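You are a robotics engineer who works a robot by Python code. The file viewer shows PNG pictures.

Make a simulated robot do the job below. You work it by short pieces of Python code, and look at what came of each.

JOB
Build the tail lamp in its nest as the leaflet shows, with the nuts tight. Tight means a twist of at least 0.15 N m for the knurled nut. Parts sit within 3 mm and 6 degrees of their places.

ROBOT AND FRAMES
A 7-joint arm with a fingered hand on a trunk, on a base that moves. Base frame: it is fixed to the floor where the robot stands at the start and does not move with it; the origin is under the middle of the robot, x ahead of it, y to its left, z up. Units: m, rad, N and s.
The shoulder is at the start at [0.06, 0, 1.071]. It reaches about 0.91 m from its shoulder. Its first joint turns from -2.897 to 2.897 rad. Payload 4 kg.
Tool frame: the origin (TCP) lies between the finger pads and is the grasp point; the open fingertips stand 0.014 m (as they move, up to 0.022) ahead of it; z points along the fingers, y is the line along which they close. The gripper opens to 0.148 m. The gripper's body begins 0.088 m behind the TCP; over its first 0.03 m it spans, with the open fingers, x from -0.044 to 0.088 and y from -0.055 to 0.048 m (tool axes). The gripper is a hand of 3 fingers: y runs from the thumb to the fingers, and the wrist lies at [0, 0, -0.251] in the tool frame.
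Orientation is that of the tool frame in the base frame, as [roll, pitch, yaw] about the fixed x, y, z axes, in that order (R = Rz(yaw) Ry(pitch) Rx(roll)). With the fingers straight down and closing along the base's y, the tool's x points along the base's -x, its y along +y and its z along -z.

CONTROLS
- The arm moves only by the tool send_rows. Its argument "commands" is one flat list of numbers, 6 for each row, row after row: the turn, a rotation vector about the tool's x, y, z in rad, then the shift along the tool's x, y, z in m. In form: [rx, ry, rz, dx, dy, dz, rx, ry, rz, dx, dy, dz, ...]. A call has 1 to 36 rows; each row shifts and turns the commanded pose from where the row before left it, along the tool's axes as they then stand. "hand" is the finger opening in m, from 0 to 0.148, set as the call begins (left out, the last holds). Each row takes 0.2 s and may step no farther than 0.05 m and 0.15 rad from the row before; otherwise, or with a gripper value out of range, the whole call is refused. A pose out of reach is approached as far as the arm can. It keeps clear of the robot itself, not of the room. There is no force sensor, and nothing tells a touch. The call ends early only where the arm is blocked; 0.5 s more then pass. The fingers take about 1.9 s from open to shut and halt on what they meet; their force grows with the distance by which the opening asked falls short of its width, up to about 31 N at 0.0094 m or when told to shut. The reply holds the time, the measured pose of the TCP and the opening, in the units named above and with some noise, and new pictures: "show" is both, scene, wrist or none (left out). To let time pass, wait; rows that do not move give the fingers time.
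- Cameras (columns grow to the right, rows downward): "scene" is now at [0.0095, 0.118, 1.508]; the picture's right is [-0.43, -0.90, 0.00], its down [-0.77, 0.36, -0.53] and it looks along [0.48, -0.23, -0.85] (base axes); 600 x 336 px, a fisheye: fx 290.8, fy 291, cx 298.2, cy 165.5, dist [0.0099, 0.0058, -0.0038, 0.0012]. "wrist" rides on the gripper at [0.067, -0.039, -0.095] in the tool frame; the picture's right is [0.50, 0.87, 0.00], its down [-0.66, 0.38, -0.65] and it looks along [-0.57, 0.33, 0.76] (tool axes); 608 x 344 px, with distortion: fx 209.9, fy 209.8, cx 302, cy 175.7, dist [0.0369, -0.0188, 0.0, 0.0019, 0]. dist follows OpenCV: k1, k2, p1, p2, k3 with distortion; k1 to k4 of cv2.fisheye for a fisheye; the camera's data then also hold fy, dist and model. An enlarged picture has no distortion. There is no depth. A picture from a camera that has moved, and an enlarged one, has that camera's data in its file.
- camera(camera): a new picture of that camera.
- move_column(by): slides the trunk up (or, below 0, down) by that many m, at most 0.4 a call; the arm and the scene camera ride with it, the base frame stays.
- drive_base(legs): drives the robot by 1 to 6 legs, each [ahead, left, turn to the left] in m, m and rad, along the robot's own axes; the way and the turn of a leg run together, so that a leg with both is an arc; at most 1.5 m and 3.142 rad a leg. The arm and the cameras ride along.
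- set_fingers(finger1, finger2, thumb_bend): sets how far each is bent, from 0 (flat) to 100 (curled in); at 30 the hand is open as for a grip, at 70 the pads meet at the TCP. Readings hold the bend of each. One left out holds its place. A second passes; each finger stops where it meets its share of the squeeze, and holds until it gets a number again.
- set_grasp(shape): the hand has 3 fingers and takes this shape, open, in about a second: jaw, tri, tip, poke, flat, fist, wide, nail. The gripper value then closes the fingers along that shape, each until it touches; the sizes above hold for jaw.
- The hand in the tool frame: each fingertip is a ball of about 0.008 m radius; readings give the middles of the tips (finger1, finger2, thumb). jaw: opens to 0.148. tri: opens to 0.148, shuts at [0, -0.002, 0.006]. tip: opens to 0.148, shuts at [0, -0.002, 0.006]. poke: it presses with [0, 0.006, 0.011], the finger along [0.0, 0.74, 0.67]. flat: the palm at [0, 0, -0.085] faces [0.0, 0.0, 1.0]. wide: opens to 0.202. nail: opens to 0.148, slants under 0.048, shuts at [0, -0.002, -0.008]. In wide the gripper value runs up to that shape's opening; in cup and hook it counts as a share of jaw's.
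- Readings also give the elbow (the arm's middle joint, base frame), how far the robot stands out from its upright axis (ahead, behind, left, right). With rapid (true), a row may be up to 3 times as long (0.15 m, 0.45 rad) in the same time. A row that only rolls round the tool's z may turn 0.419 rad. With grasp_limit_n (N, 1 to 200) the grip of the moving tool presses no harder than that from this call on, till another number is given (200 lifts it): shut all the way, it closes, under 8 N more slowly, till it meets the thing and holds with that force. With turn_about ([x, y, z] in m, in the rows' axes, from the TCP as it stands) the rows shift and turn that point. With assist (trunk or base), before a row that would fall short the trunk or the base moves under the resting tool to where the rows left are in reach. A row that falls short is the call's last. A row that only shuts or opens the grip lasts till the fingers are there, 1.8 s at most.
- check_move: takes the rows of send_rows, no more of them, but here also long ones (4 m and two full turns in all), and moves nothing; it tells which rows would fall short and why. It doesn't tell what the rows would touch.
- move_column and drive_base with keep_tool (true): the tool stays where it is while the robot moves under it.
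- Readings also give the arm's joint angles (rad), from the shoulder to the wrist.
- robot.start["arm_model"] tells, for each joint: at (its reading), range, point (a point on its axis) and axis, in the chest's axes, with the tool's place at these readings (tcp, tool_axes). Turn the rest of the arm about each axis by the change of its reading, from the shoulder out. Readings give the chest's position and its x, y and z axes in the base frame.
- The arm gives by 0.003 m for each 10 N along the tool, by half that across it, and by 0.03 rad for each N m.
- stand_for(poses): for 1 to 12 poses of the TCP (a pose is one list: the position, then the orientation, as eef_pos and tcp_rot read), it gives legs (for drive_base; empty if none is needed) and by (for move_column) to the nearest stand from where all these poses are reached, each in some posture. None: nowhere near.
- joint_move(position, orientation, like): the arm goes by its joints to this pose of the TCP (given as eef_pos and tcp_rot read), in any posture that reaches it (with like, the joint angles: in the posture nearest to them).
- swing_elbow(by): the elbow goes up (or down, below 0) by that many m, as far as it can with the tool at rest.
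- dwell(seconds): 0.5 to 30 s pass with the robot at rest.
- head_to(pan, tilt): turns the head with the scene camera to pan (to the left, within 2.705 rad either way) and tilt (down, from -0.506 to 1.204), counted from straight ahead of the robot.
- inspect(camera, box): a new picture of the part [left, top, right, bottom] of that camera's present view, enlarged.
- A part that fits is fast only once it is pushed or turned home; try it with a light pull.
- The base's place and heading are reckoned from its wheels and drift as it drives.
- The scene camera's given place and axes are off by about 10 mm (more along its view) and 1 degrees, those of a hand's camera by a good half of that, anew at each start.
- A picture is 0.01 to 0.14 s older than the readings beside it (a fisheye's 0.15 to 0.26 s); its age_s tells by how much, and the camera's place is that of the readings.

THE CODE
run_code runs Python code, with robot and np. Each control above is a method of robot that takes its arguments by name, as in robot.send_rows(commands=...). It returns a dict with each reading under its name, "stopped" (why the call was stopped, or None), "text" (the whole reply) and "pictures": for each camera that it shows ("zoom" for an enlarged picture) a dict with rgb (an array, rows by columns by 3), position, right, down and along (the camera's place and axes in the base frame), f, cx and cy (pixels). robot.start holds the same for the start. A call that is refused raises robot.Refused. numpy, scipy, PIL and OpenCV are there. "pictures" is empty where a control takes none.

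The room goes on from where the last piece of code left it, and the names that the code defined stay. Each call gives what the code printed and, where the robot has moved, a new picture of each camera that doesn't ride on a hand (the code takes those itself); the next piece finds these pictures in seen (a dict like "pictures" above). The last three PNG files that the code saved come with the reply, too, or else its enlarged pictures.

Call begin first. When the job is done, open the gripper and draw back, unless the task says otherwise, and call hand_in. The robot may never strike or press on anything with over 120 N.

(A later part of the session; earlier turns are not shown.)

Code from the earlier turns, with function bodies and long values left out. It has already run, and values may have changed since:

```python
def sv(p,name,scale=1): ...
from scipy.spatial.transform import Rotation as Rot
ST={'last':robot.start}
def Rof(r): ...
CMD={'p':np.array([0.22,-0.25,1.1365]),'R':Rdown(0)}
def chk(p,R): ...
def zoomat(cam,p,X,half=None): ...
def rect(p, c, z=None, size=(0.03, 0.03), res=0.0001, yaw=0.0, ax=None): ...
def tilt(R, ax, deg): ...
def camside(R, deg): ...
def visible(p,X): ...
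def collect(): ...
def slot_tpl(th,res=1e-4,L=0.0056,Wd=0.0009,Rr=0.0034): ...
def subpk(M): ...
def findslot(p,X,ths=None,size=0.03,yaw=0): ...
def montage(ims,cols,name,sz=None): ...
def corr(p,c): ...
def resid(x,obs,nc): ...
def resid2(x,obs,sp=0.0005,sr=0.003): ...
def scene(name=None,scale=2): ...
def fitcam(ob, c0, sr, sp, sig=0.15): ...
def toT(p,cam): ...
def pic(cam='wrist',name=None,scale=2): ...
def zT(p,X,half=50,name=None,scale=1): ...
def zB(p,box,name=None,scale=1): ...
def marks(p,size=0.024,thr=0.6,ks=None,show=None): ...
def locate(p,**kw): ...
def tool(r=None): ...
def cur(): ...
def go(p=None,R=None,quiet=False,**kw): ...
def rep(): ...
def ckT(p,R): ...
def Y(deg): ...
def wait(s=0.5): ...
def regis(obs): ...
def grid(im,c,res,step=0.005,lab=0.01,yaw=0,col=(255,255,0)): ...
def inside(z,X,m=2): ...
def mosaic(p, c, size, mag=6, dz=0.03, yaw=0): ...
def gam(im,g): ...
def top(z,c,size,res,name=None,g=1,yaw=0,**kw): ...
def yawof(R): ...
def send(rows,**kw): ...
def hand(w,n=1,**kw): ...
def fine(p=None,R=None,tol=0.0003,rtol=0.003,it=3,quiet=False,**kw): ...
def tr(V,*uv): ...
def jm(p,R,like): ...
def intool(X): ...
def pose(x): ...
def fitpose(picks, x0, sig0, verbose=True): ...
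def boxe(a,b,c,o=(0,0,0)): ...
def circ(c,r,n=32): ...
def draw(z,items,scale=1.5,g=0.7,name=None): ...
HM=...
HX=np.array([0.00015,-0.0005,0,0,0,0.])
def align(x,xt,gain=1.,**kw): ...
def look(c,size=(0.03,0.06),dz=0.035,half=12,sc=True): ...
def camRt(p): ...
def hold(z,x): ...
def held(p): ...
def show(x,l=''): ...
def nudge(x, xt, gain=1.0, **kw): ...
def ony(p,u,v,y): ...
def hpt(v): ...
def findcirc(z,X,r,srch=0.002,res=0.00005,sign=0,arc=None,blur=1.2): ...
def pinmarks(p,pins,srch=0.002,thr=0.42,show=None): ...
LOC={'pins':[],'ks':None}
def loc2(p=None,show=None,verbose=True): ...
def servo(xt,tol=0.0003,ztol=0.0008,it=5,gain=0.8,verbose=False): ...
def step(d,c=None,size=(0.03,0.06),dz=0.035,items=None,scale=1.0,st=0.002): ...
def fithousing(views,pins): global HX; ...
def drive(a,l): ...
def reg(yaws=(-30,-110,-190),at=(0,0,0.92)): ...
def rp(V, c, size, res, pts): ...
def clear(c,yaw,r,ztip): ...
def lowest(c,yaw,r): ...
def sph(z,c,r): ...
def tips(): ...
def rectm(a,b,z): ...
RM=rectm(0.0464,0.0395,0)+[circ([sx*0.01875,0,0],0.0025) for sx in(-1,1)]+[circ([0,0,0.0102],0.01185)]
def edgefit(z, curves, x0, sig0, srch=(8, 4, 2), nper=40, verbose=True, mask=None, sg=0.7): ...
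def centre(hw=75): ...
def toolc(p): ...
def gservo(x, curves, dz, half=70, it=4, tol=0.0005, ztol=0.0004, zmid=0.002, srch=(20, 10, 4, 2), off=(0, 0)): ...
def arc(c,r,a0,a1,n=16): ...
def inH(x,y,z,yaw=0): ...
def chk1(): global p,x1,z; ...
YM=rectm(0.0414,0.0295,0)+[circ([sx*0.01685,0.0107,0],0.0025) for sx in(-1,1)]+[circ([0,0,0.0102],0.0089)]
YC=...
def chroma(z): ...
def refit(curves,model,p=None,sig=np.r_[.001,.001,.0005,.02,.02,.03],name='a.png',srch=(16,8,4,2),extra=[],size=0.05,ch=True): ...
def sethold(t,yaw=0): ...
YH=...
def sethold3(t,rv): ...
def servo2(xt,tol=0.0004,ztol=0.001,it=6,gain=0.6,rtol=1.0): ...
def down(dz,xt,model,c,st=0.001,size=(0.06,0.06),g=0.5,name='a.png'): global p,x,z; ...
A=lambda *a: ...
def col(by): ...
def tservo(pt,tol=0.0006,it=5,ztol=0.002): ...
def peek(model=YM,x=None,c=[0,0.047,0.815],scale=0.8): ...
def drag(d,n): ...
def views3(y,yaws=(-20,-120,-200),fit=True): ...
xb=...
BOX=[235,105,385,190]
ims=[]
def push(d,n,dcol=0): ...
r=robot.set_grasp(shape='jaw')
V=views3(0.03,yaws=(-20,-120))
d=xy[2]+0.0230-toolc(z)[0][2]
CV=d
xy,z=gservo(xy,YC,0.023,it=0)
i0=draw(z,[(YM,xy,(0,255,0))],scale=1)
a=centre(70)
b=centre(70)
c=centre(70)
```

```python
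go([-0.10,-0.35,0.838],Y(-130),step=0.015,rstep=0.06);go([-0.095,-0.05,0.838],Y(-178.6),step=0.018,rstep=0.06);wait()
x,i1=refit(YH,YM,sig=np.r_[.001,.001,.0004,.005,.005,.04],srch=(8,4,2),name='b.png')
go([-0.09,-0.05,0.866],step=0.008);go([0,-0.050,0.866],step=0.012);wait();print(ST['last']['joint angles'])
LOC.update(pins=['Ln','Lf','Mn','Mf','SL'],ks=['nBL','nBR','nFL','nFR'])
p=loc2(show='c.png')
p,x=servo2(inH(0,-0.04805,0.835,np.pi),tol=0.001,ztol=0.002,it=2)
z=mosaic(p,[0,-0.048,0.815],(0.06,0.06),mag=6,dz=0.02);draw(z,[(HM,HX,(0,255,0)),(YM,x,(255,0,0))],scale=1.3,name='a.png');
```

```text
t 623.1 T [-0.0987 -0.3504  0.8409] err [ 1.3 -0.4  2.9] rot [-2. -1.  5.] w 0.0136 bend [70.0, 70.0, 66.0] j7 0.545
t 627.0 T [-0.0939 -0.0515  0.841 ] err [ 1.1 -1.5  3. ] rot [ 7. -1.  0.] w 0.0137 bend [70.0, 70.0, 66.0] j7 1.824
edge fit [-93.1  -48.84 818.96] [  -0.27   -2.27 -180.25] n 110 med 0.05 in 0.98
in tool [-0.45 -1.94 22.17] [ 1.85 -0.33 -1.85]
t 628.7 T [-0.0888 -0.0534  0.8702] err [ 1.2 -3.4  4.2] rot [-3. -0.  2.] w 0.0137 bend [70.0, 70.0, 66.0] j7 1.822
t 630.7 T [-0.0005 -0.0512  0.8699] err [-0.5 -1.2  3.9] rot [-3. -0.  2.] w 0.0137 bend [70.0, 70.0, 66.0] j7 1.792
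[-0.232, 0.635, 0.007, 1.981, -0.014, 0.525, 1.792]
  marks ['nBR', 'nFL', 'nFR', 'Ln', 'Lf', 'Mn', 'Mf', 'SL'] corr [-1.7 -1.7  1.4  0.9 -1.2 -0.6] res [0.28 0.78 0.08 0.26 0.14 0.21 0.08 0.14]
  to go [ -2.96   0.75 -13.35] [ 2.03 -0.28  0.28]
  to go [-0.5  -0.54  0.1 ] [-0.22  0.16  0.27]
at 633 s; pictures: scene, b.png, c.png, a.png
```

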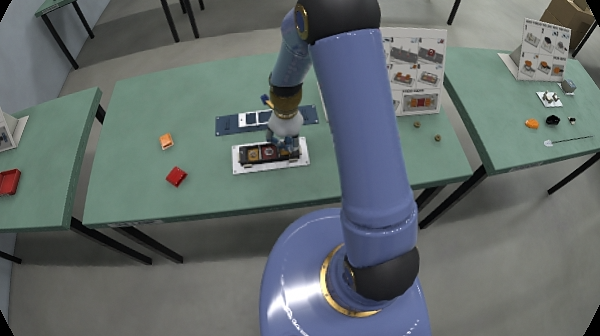

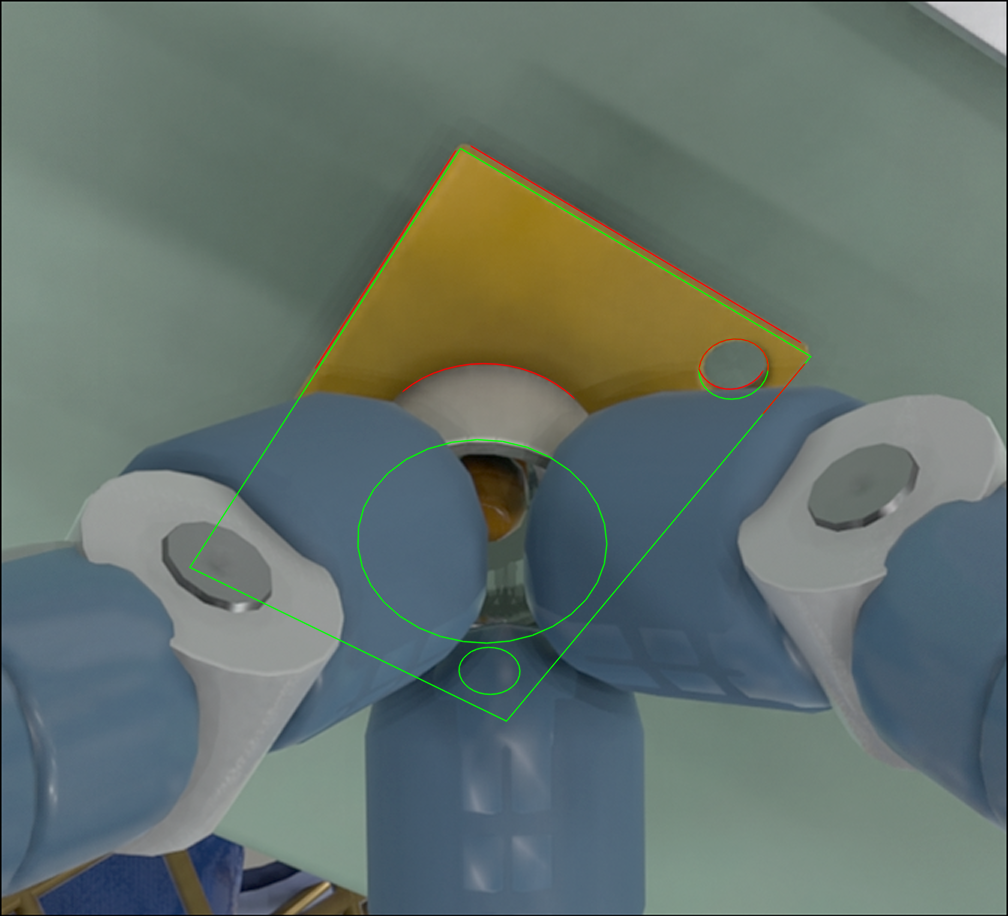

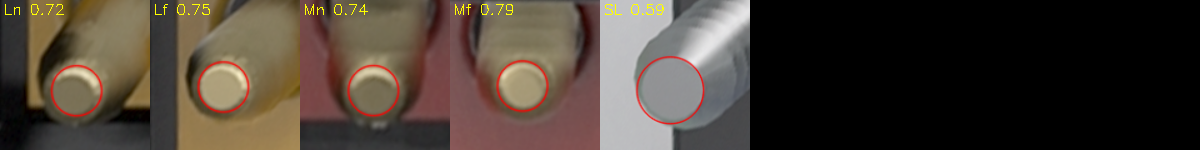

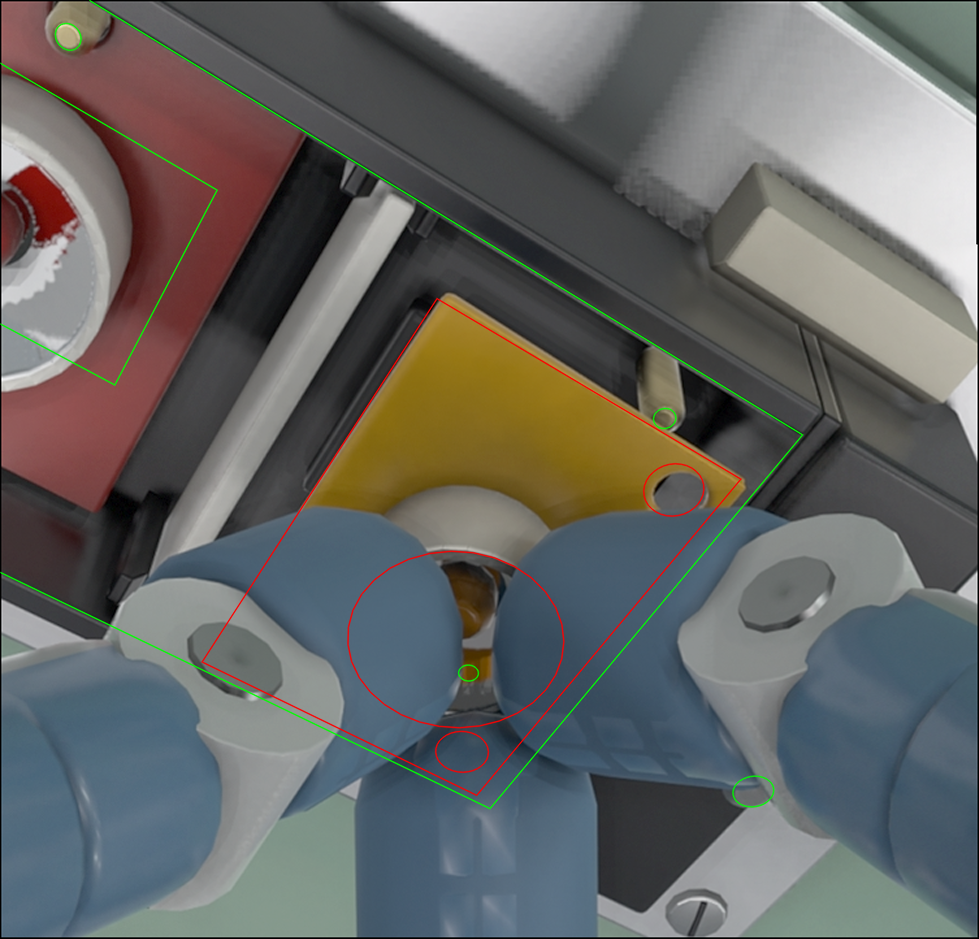

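```python
SG=np.r_[.001,.001,.0003,.006,.006,.03]
x,i1=refit(YH,YM,p,sig=SG,srch=(8,4,2),name='b.png')
col(-0.008);CV=-0.008
xt=inH(0,-0.04805,0.8265,np.pi)
p,x=servo2(xt,it=5,tol=0.00045,rtol=1.6)
x,i1=refit(YH,YM,p,sig=SG,srch=(8,4,2),extra=[(HM,HX,(0,255,255))]);print((xt-x)[:3]*1000)
```

```text
edge fit [  0.47 -47.49 834.3 ] [ -4.26   2.43 179.23] n 109 med 0.18 in 0.96
in tool [-0.43 -1.4  22.75] [ 3.65  2.22 -2.17]
  to go [-0.6  -0.15 -0.28] [1.58 2.66 0.68]
  to go [0.38 0.09 1.37] [ 0.1   0.14 -0.43]
  to go [ 0.16 -0.04 -0.56] [ 0.06  0.31 -0.44]
edge fit [ -0.51 -47.59 826.44] [   3.39   -0.11 -179.24] n 109 med 0.21 in 0.97
in tool [-0.69 -1.26 23.37] [ 3.71  4.07 -1.77]
[0.436  0.079  0.0583]
at 637 s; pictures: scene, b.png, a.png
```

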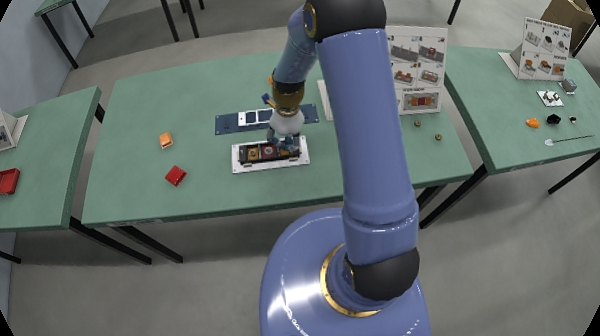

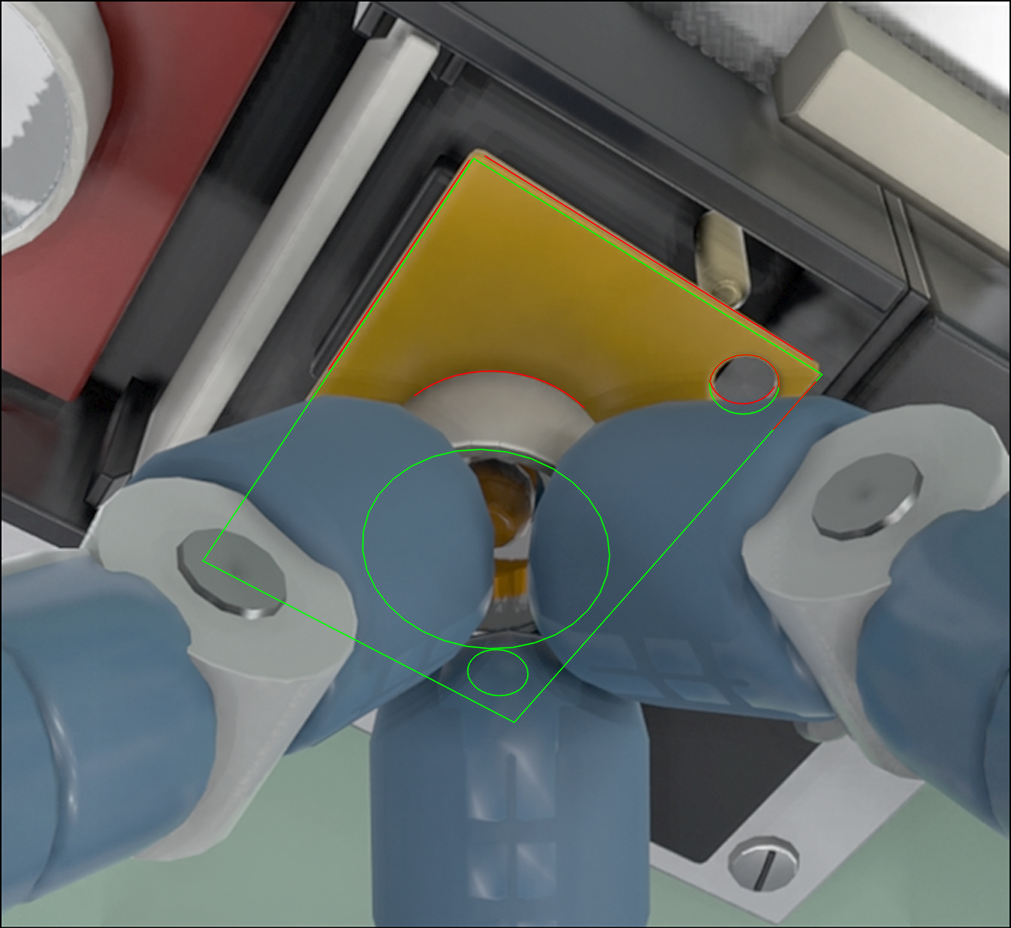

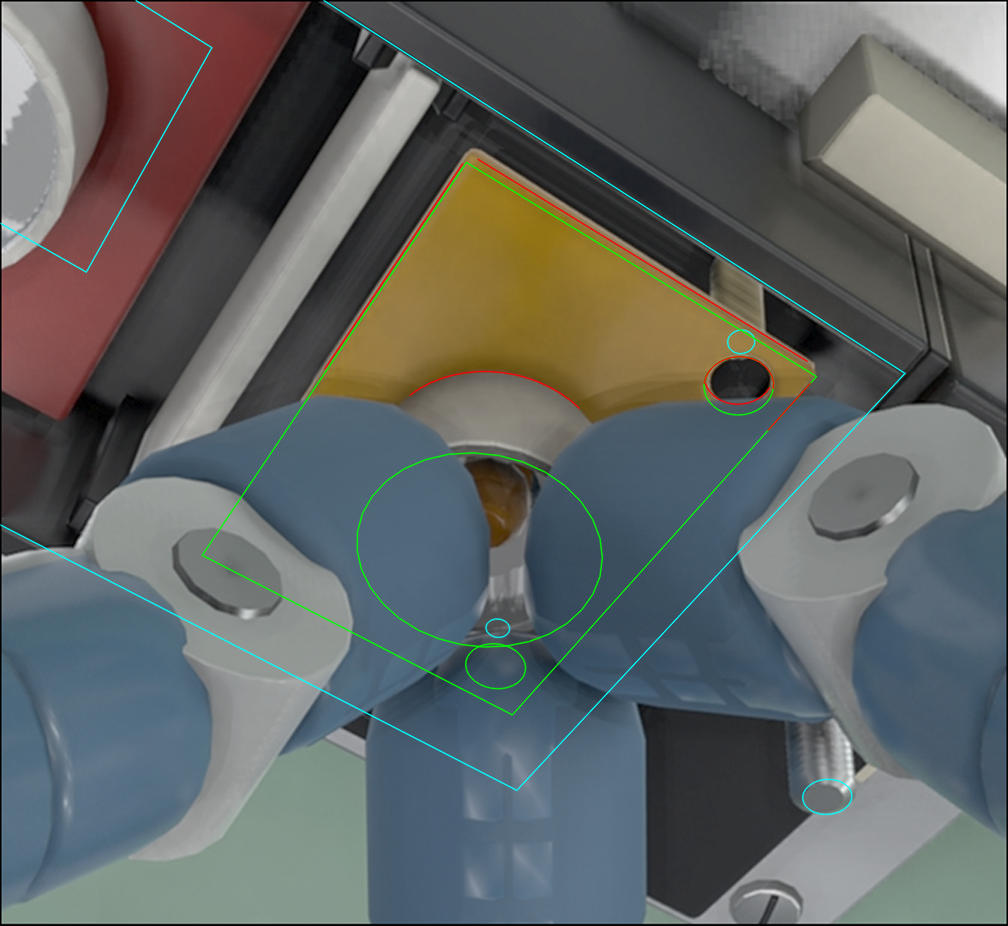

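```python
s=locate(pic('scene'),size=0.03,thr=0.68);zs=zT(s,[0,-0.048,0.828],10)
zw=mosaic(p,x[:3],(0.05,0.05),mag=6,dz=0.012)
draw(zs,[(HM,HX,(0,255,255)),(YM,x,(255,0,0))],scale=2,name='b.png');sv(zs,'c.png',2);draw(zw,[],scale=1.5,name='a.png');print(ST['last']['joint angles'])
```

```text
scene marks ['nBL', 'nBR', 'nFL', 'nFR', 'sFL', 'sBL', 'sFR', 'sBR'] corr [-0.1  0.8  1.5 -1.8 -0.9 -0.1] res 0.24
[-0.126, 0.682, 0.086, 1.963, 0.035, 0.525, 1.688]
at 637 s; pictures: b.png, c.png, a.png
```

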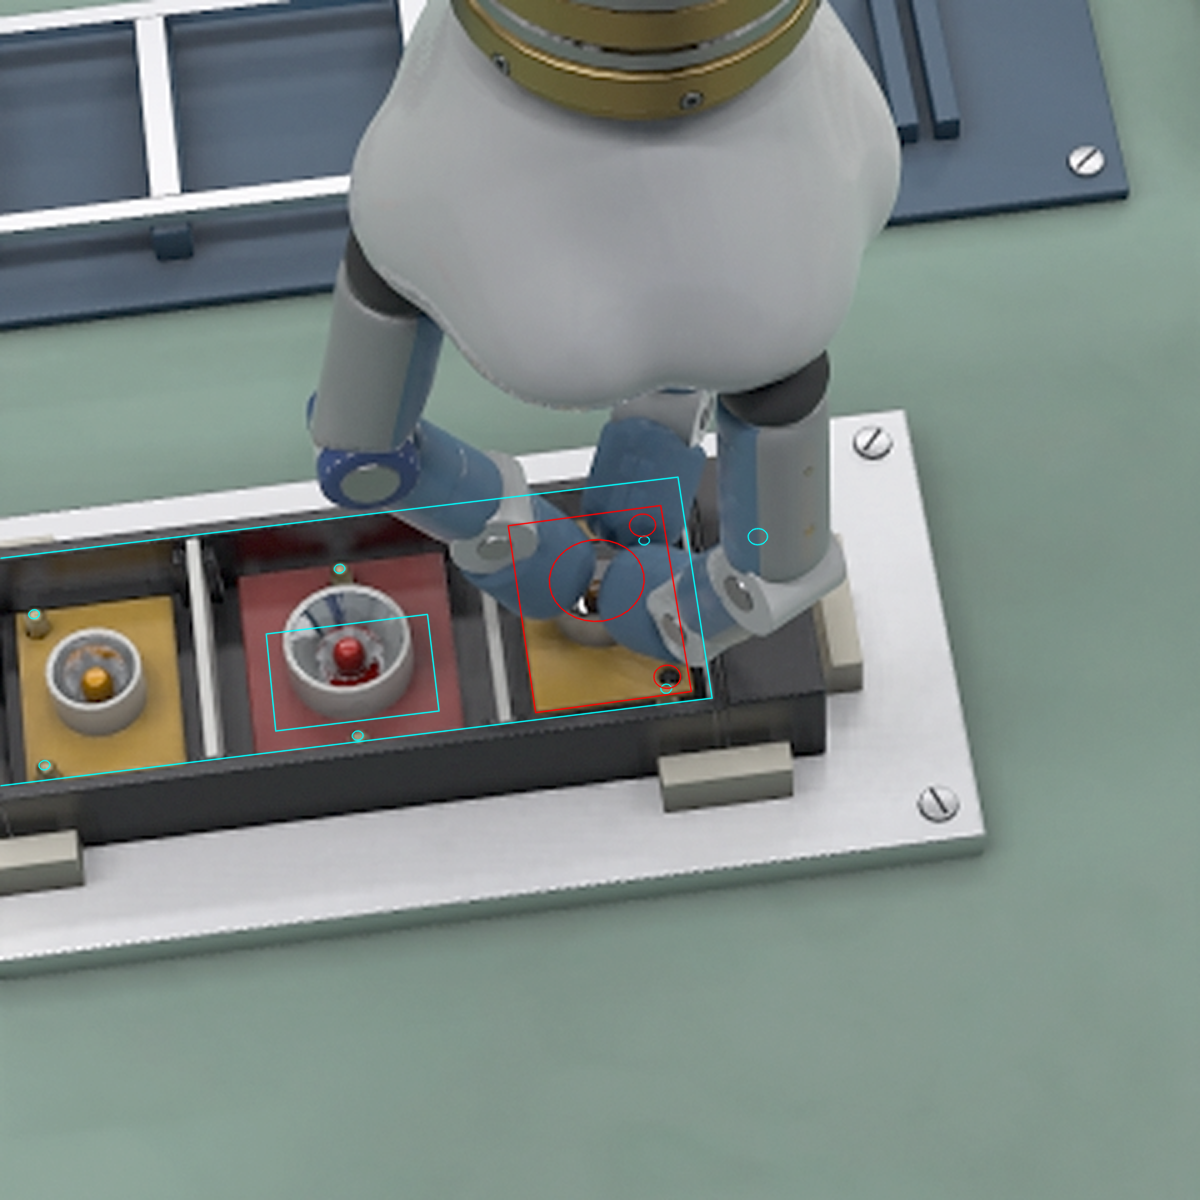

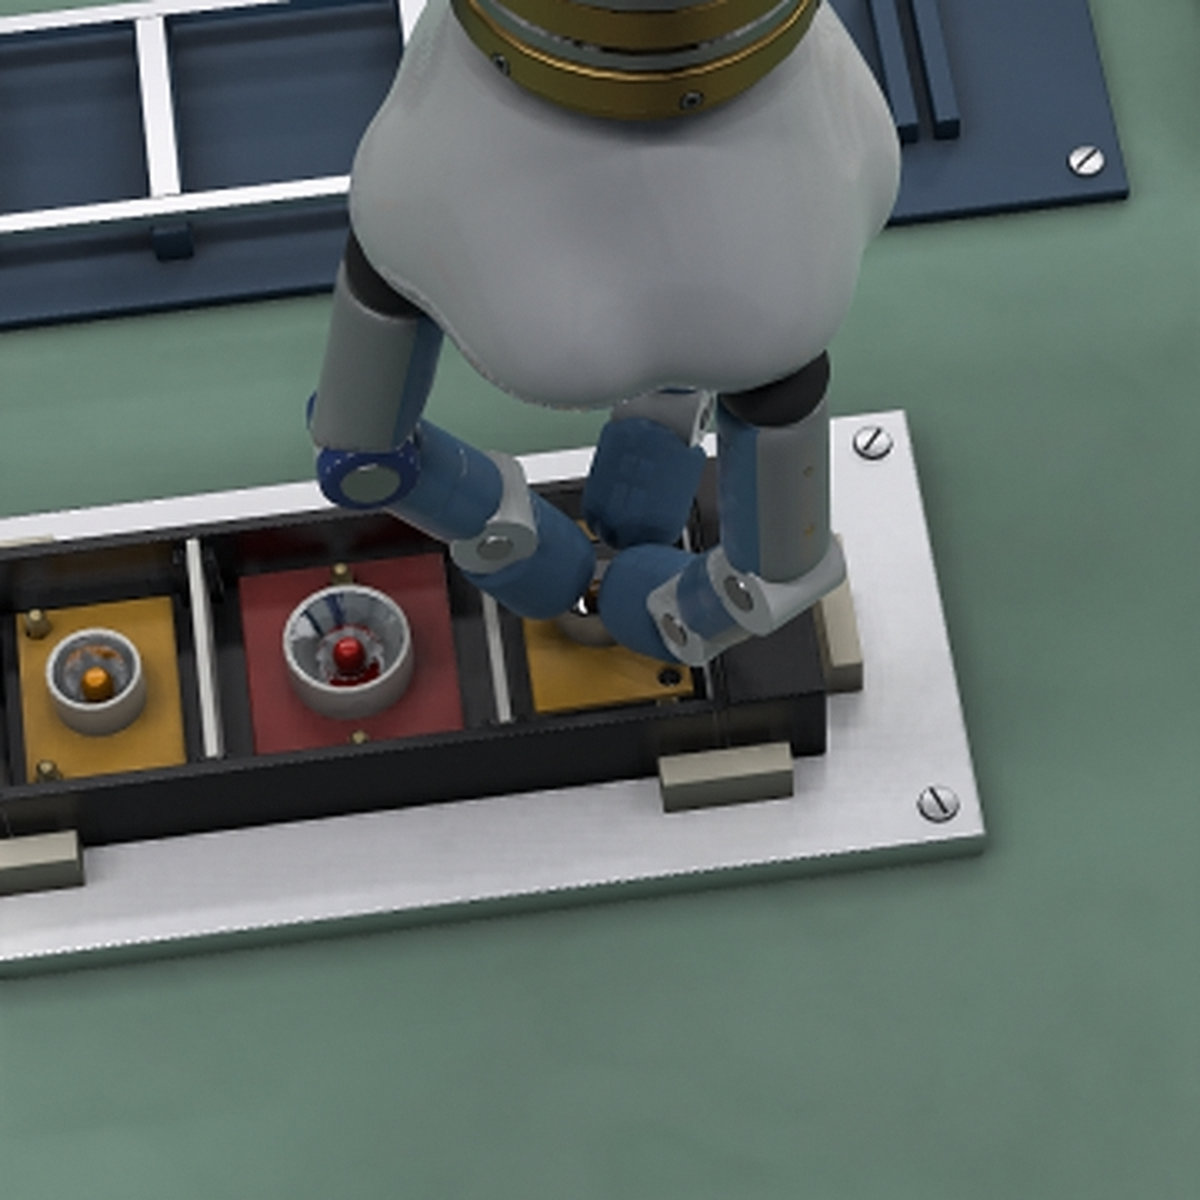

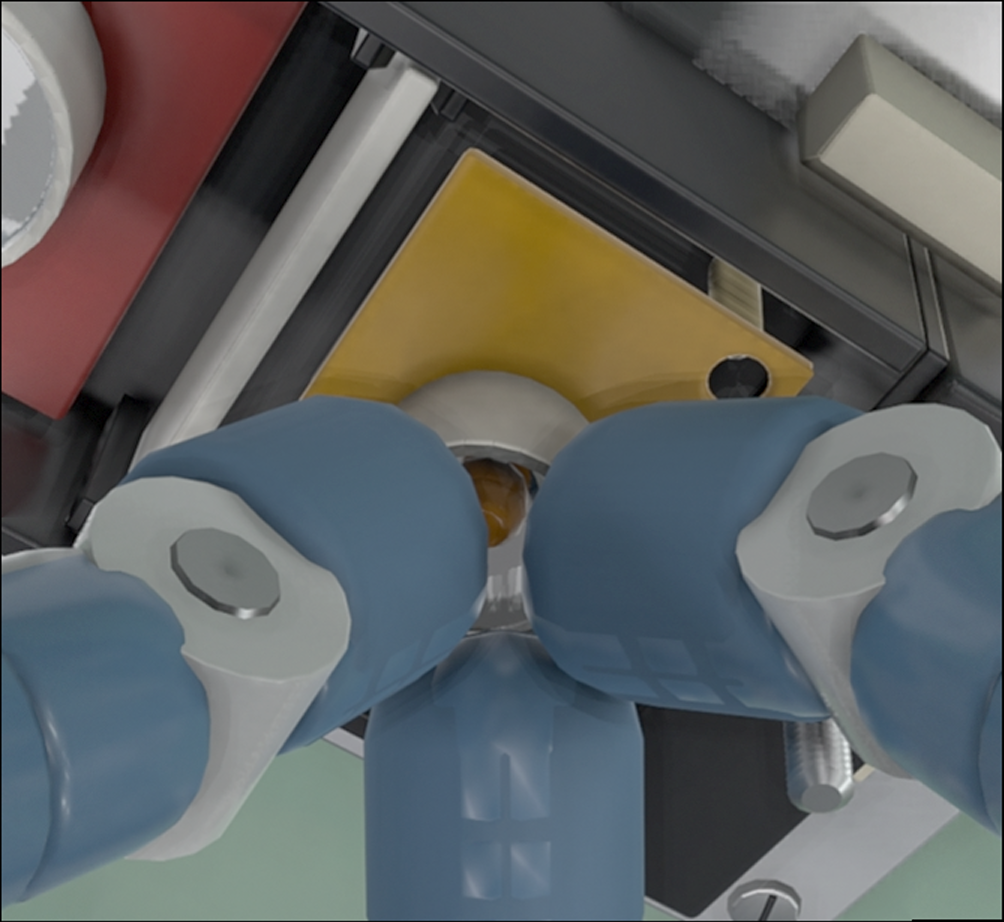

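```python
col(-0.006);CV-=0.006
p=loc2(verbose=False);x=held(p);show(x);z=mosaic(p,[0,-0.048,0.815],(0.05,0.05),mag=6,dz=0.015);draw(z,[(HM,HX,(0,255,0)),(YM,x,(255,0,0))],scale=1.3,name='a.png');print(ST['last']['fingertips'])
zT(pic('scene'),[0,-0.048,0.828],10,'b.png',1.5);
```

```text
[ -0.07 -47.32 820.64] [   3.22   -0.18 -179.27]
[[0.008, 0.0049, 0.0045], [-0.0094, 0.0039, 0.0038], [0.0001, -0.0111, 0.0056]]
at 638 s; pictures: scene, a.png, b.png
```

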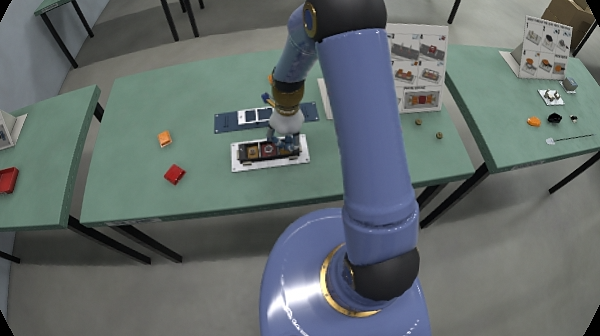

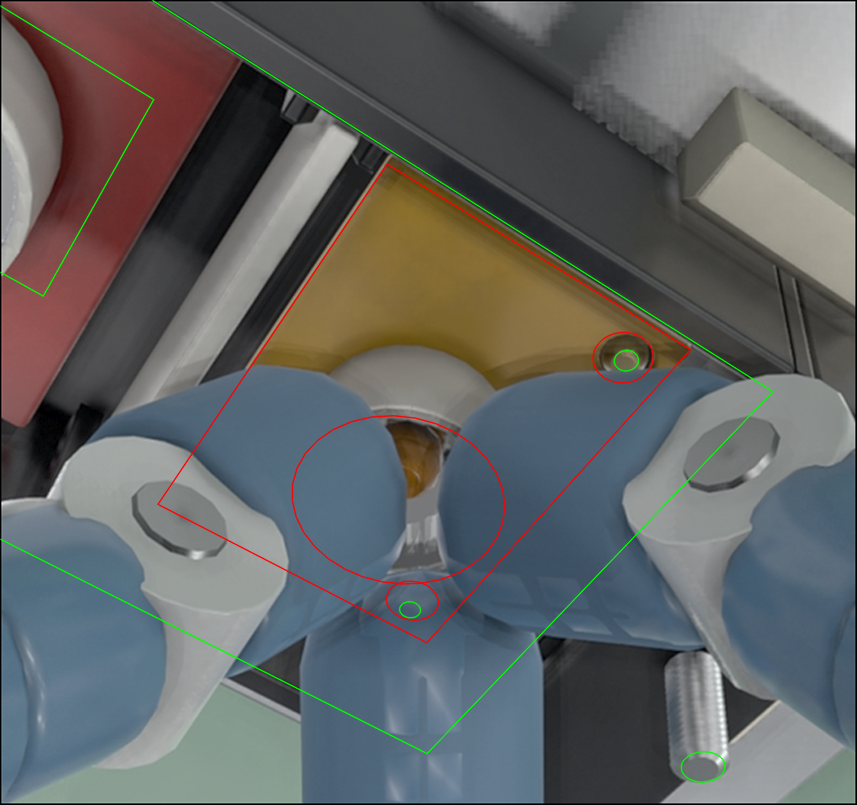

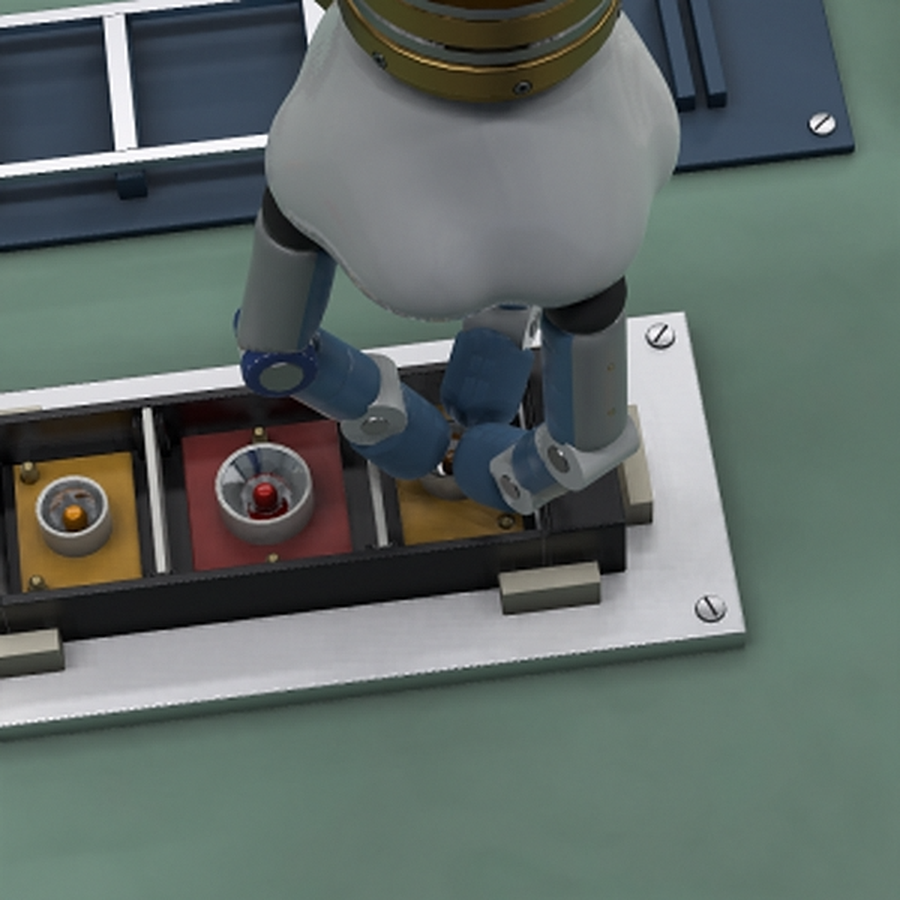

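```python
col(-0.004);CV-=0.004
hand(0.016);wait();col(-CV);go(cur()[0]+[0,0,0.02],step=0.01);hand(0.148)
V=views3(-0.047,yaws=(-200,-110,-20))
x1=edgefit(V,[[YM[3]],[YM[3]],[YM[3]]],inH(0,-.048,.8156,np.pi),np.r_[.002,.002,.002,.05,.05,.05],srch=(4,2))
montage([draw(m,[(YM,inH(0,-.048,.8156,np.pi),(255,0,0))],scale=1) for m in V],3,'a.png')
```

```text
t 642.7 T [-0.0018 -0.0516  0.878 ] err [ 0.5 -0.8  5. ] rot [ 2. -3.  4.] w 0.016 bend [66.0, 66.0, 66.0] j7 1.682
wrist marks ['nBL', 'nBR', 'nFR'] corr [ 1.4 -2.2  5.1  0.3 -0.8 -1.5] res 0.18
wrist marks ['nBR', 'nFR', 'sFR', 'sBR'] corr [-0.3  1.5  1.7  0.3 -0.2  0.4] res 0.14
wrist marks ['nBR', 'nFL', 'nFR', 'sBL', 'sFR', 'sBR'] corr [-1.4 -1.1  1.3 -0.2  0.9  0.8] res 0.32
housing (7 marks) [-0.43 -0.2  -0.25] [-0.    0.   -0.11]
edge fit [ -0.38 -47.99 816.22] [  1.07   1.3  179.89] n 237 med 0.37 in 0.96
at 653 s; pictures: scene, h1.png, h2.png, a.png
```

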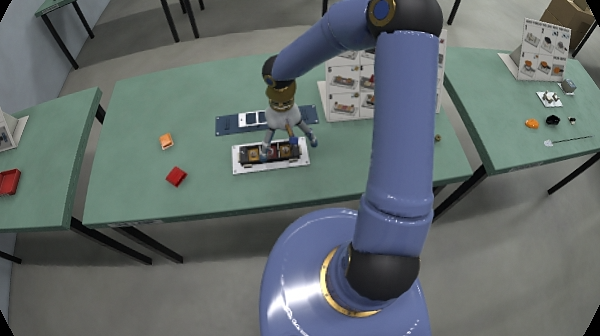

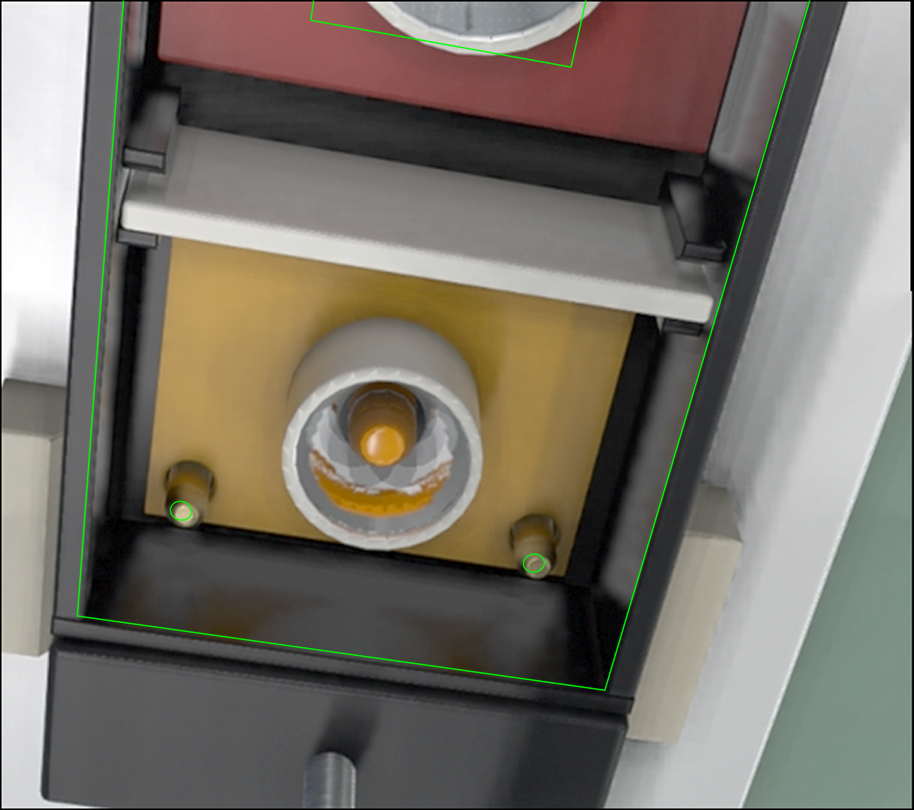

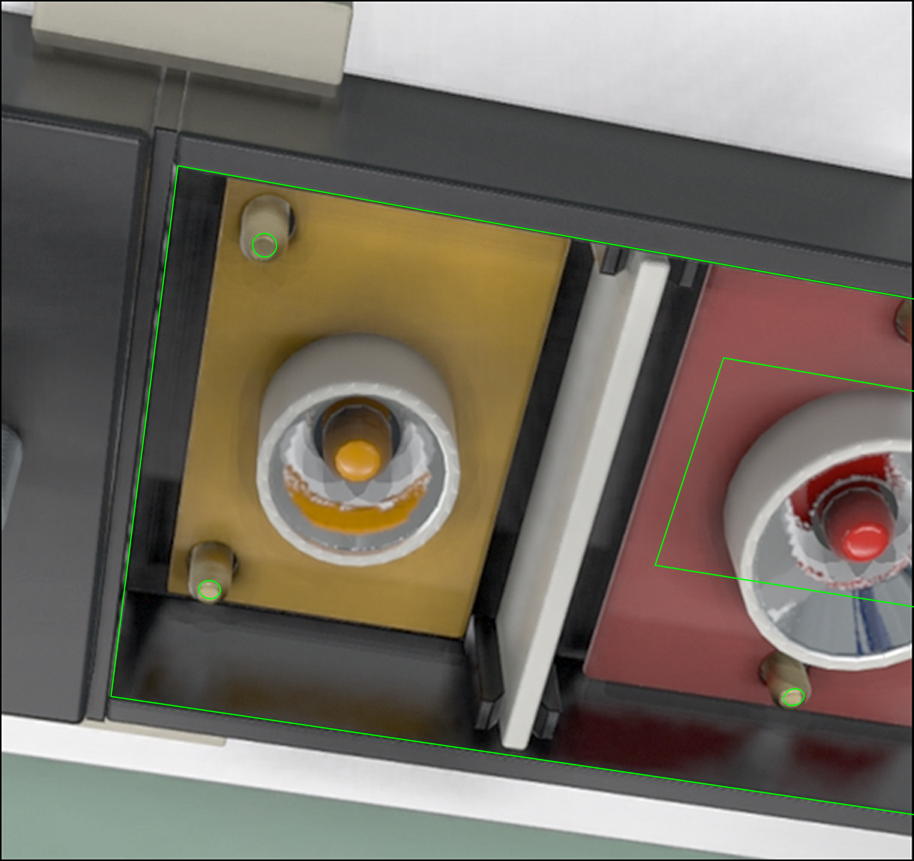

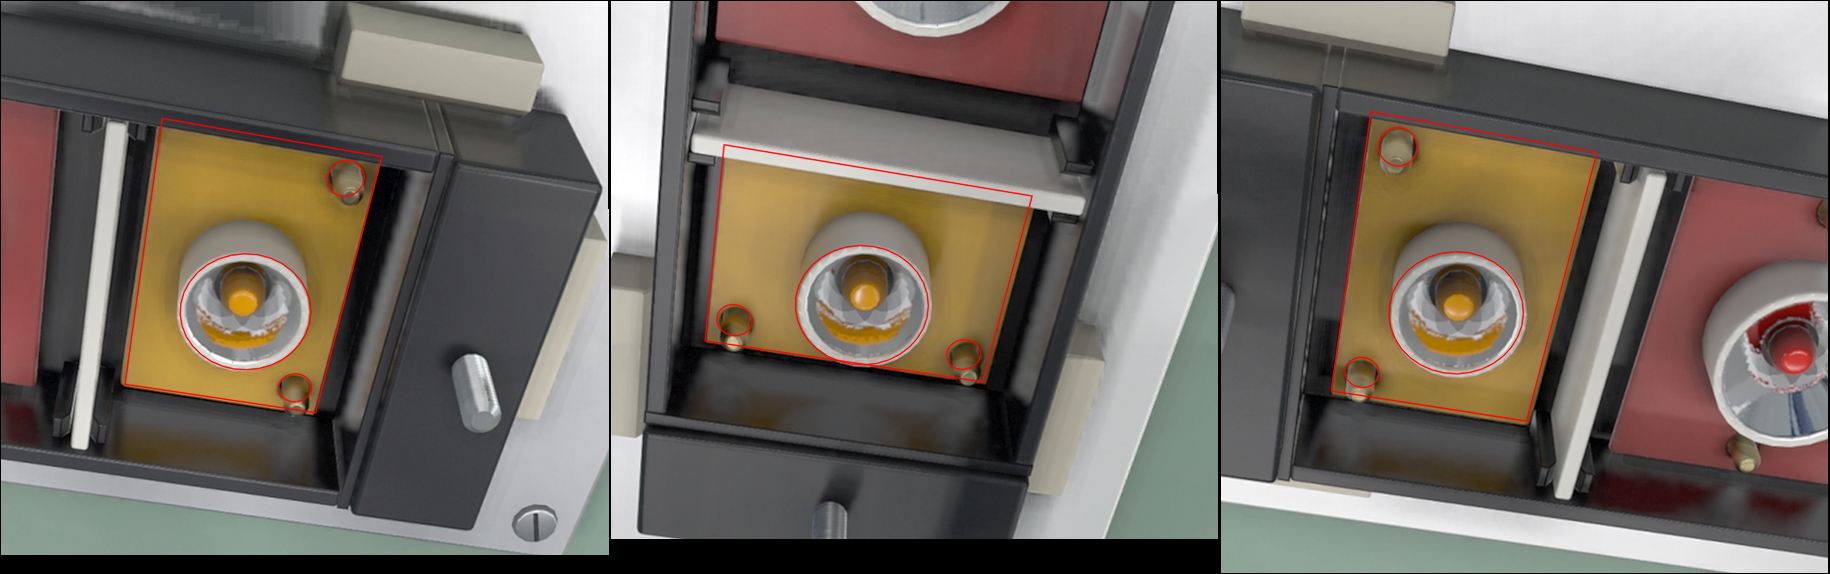

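```python
go([-0.03,-0.1,0.95],Y(-60),quiet=True)
drive(0.04,0.19)
def syncavg(n=4):
    # average the readings over a few tiny trunk moves
    P=[];Rs=[]
    for i in range(n):
        by=0.003*(-1)**(i+1);r=robot.move_column(by=by);r=robot.dwell(seconds=0.5);ST['last']=r
        P.append(np.array(r['eef_pos'])+([0,0,0.003] if i%2==0 else 0));Rs.append(Rof(r))
    CMD['p']=np.mean(P,0);CMD['R']=Rot.from_matrix(np.array(Rs)).mean().as_matrix()
syncavg()
r=robot.head_to(pan=-0.15,tilt=1.08)
reg(yaws=(-190,-110,-30))
LV=[]
for yy in(-20,-110,-200):
    go([-0.026,0.30,0.88],Y(yy),quiet=True);wait();LV.append(mosaic(pic(),[-0.026,0.30,0.80],(0.09,0.09),mag=6,dz=0.015))
for i,m in enumerate(LV): draw(m,[],scale=1.2,g=0.8,name='h%d.png'%i)
```

```text
None [0.0883, -0.0015, -0.21] T base [-0.4284  0.0387  0.    ]
shift [-0.44  1.21  2.51] rms 0.4 10
at 684 s; pictures: scene, h0.png, h1.png, h2.png
```

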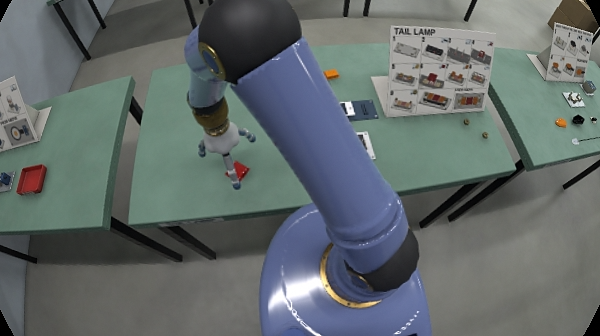

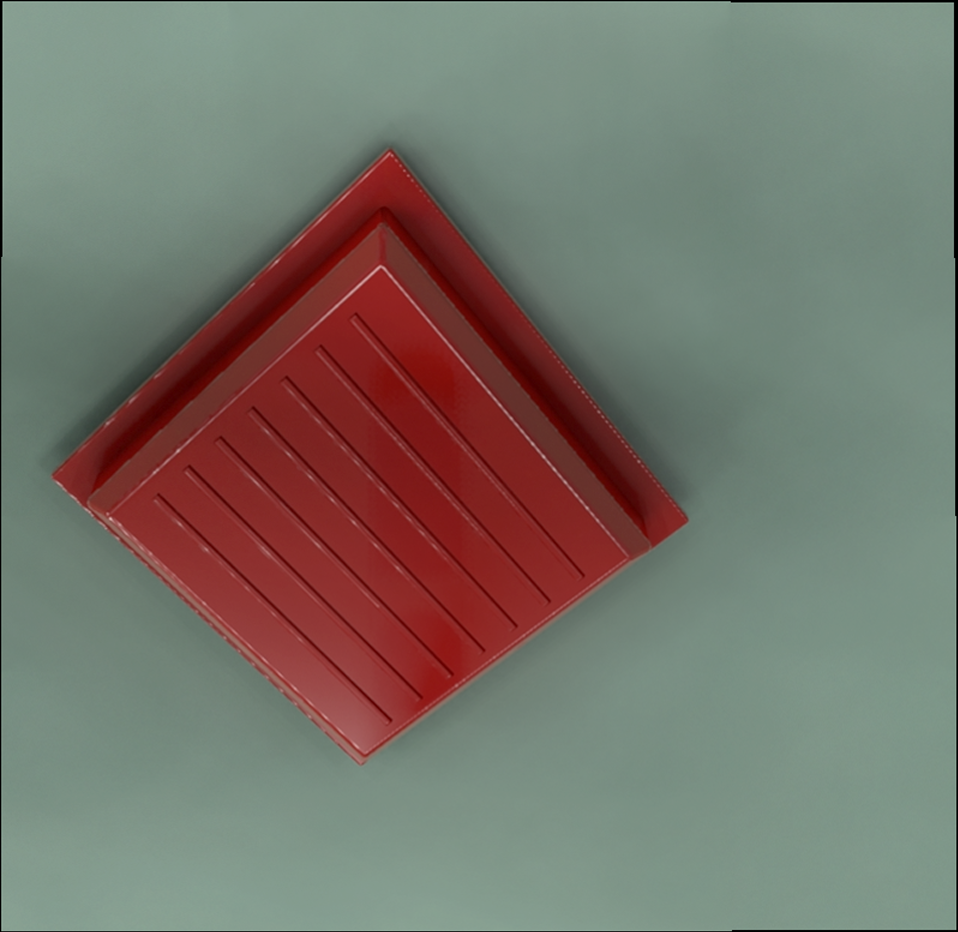

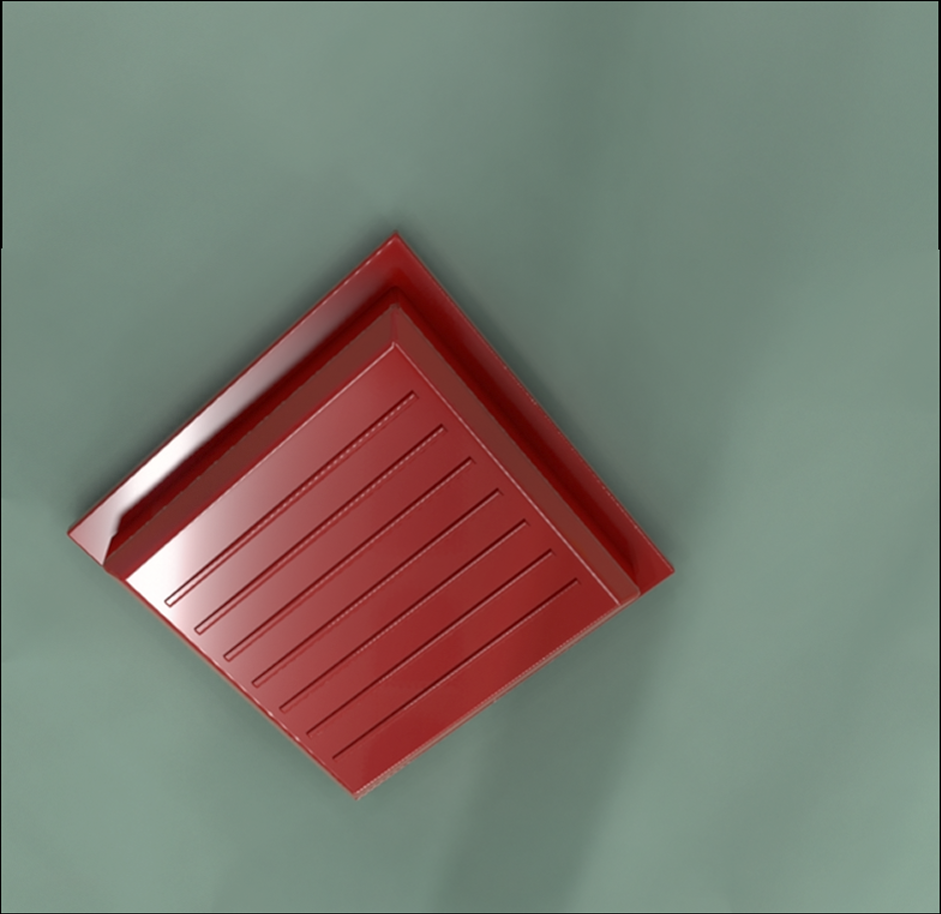

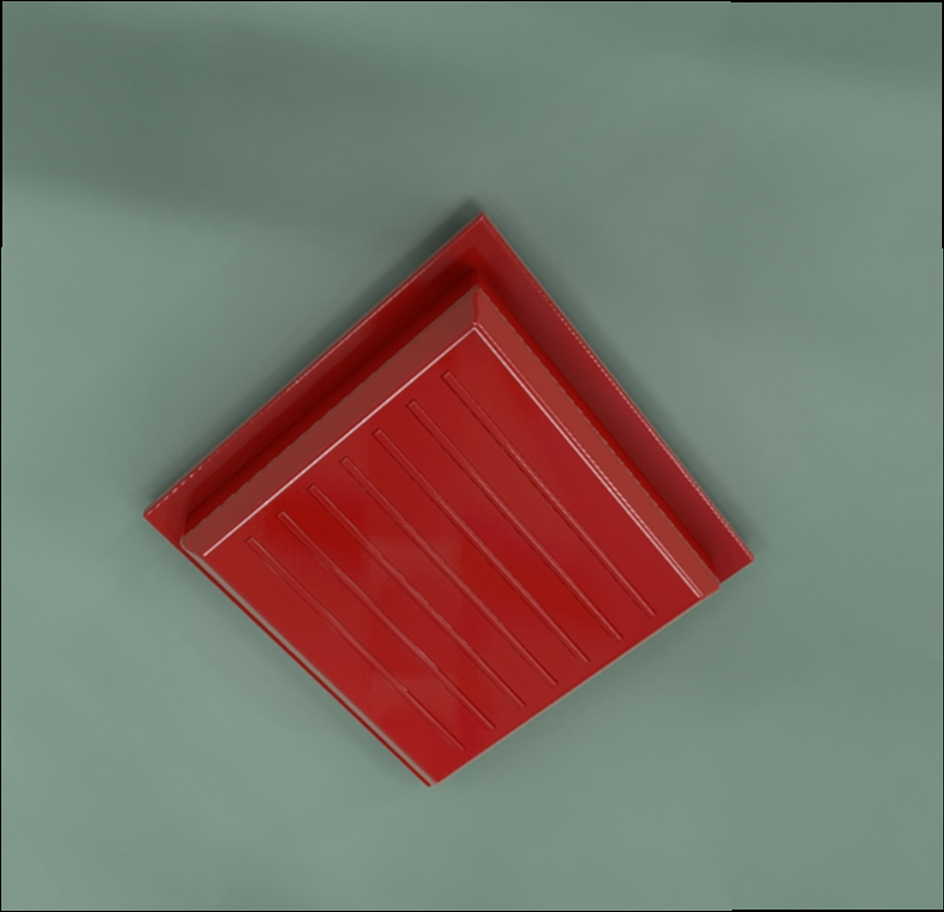

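```python
k=1.2;A=lambda *a:np.array(a)/k
Q={}
for n,uv in dict(fA=[A(391,153),A(68,533),A(430,786)],fB=[A(688,521),A(396,236),A(144,515)],fC=[A(361,765),A(675,571),A(483,217)],fD=[A(52,477),A(356,799),A(754,559)],
 tA=[A(382,267),A(126,580),None],tB=[A(627,559),A(394,345),A(204,555)],tC=[None,A(619,604),A(476,326)],tD=[A(108,515),None,A(701,597)],
 sA=[A(383,224),A(104,568),None],sB=[A(651,546),A(396,304),A(181,543)],sC=[None,A(639,594),A(477,286)],sD=[A(88,503),None,A(719,586)],bB=[A(648,521),A(397,287),A(185,520)]).items():
    X,r=tr(LV,*uv);Q[n]=X;print(n,(X*1000).round(1),round(r*1000,2))
for l in'fts': print(l,[round(np.linalg.norm(Q[l+a]-Q[l+b])*1000,1) for a,b in('AB','BC','CD','DA')])
cl=np.mean([Q['f'+a] for a in'ABCD'],0);d=Q['fB']-Q['fA']+Q['fC']-Q['fD'];print(cl,np.degrees(np.arctan2(d[1],d[0])))
go([-0.1,0.30,0.86],camside(Y(-30),-25),quiet=True);wait();p=pic('wrist');zT(p,cl,60,'a.png',2);
```

```text
fA [-66.3 290.1 804.9] 0.75
fB [-32.7 331.9 804.6] 0.78
fC [  8.8 298.6 804.6] 0.59
fD [-25.  256.7 804.6] 0.75
tA [-58.4 291.1 816.2] 0.13
tB [-31.4 323.7 814.5] 0.79
tC [  0.5 297.5 813.4] 0.34
tD [-25.8 264.8 814.2] 0.22
sA [-61.5 290.6 813.2] 0.03
sB [-31.9 326.8 811.3] 0.62
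sC [  3.4 297.8 810.1] 0.51
sD [-25.5 262.1 811.3] 0.19
bB [-32.  327.  805.3] 0.56
f [np.float64(53.7), np.float64(53.2), np.float64(53.8), np.float64(53.2)]
t [np.float64(42.4), np.float64(41.3), np.float64(42.1), np.float64(41.9)]
s [np.float64(46.8), np.float64(45.7), np.float64(46.0), np.float64(45.9)]
[-0.0288  0.2944  0.8047] 51.16156192754639
at 689 s; pictures: scene, a.png
```

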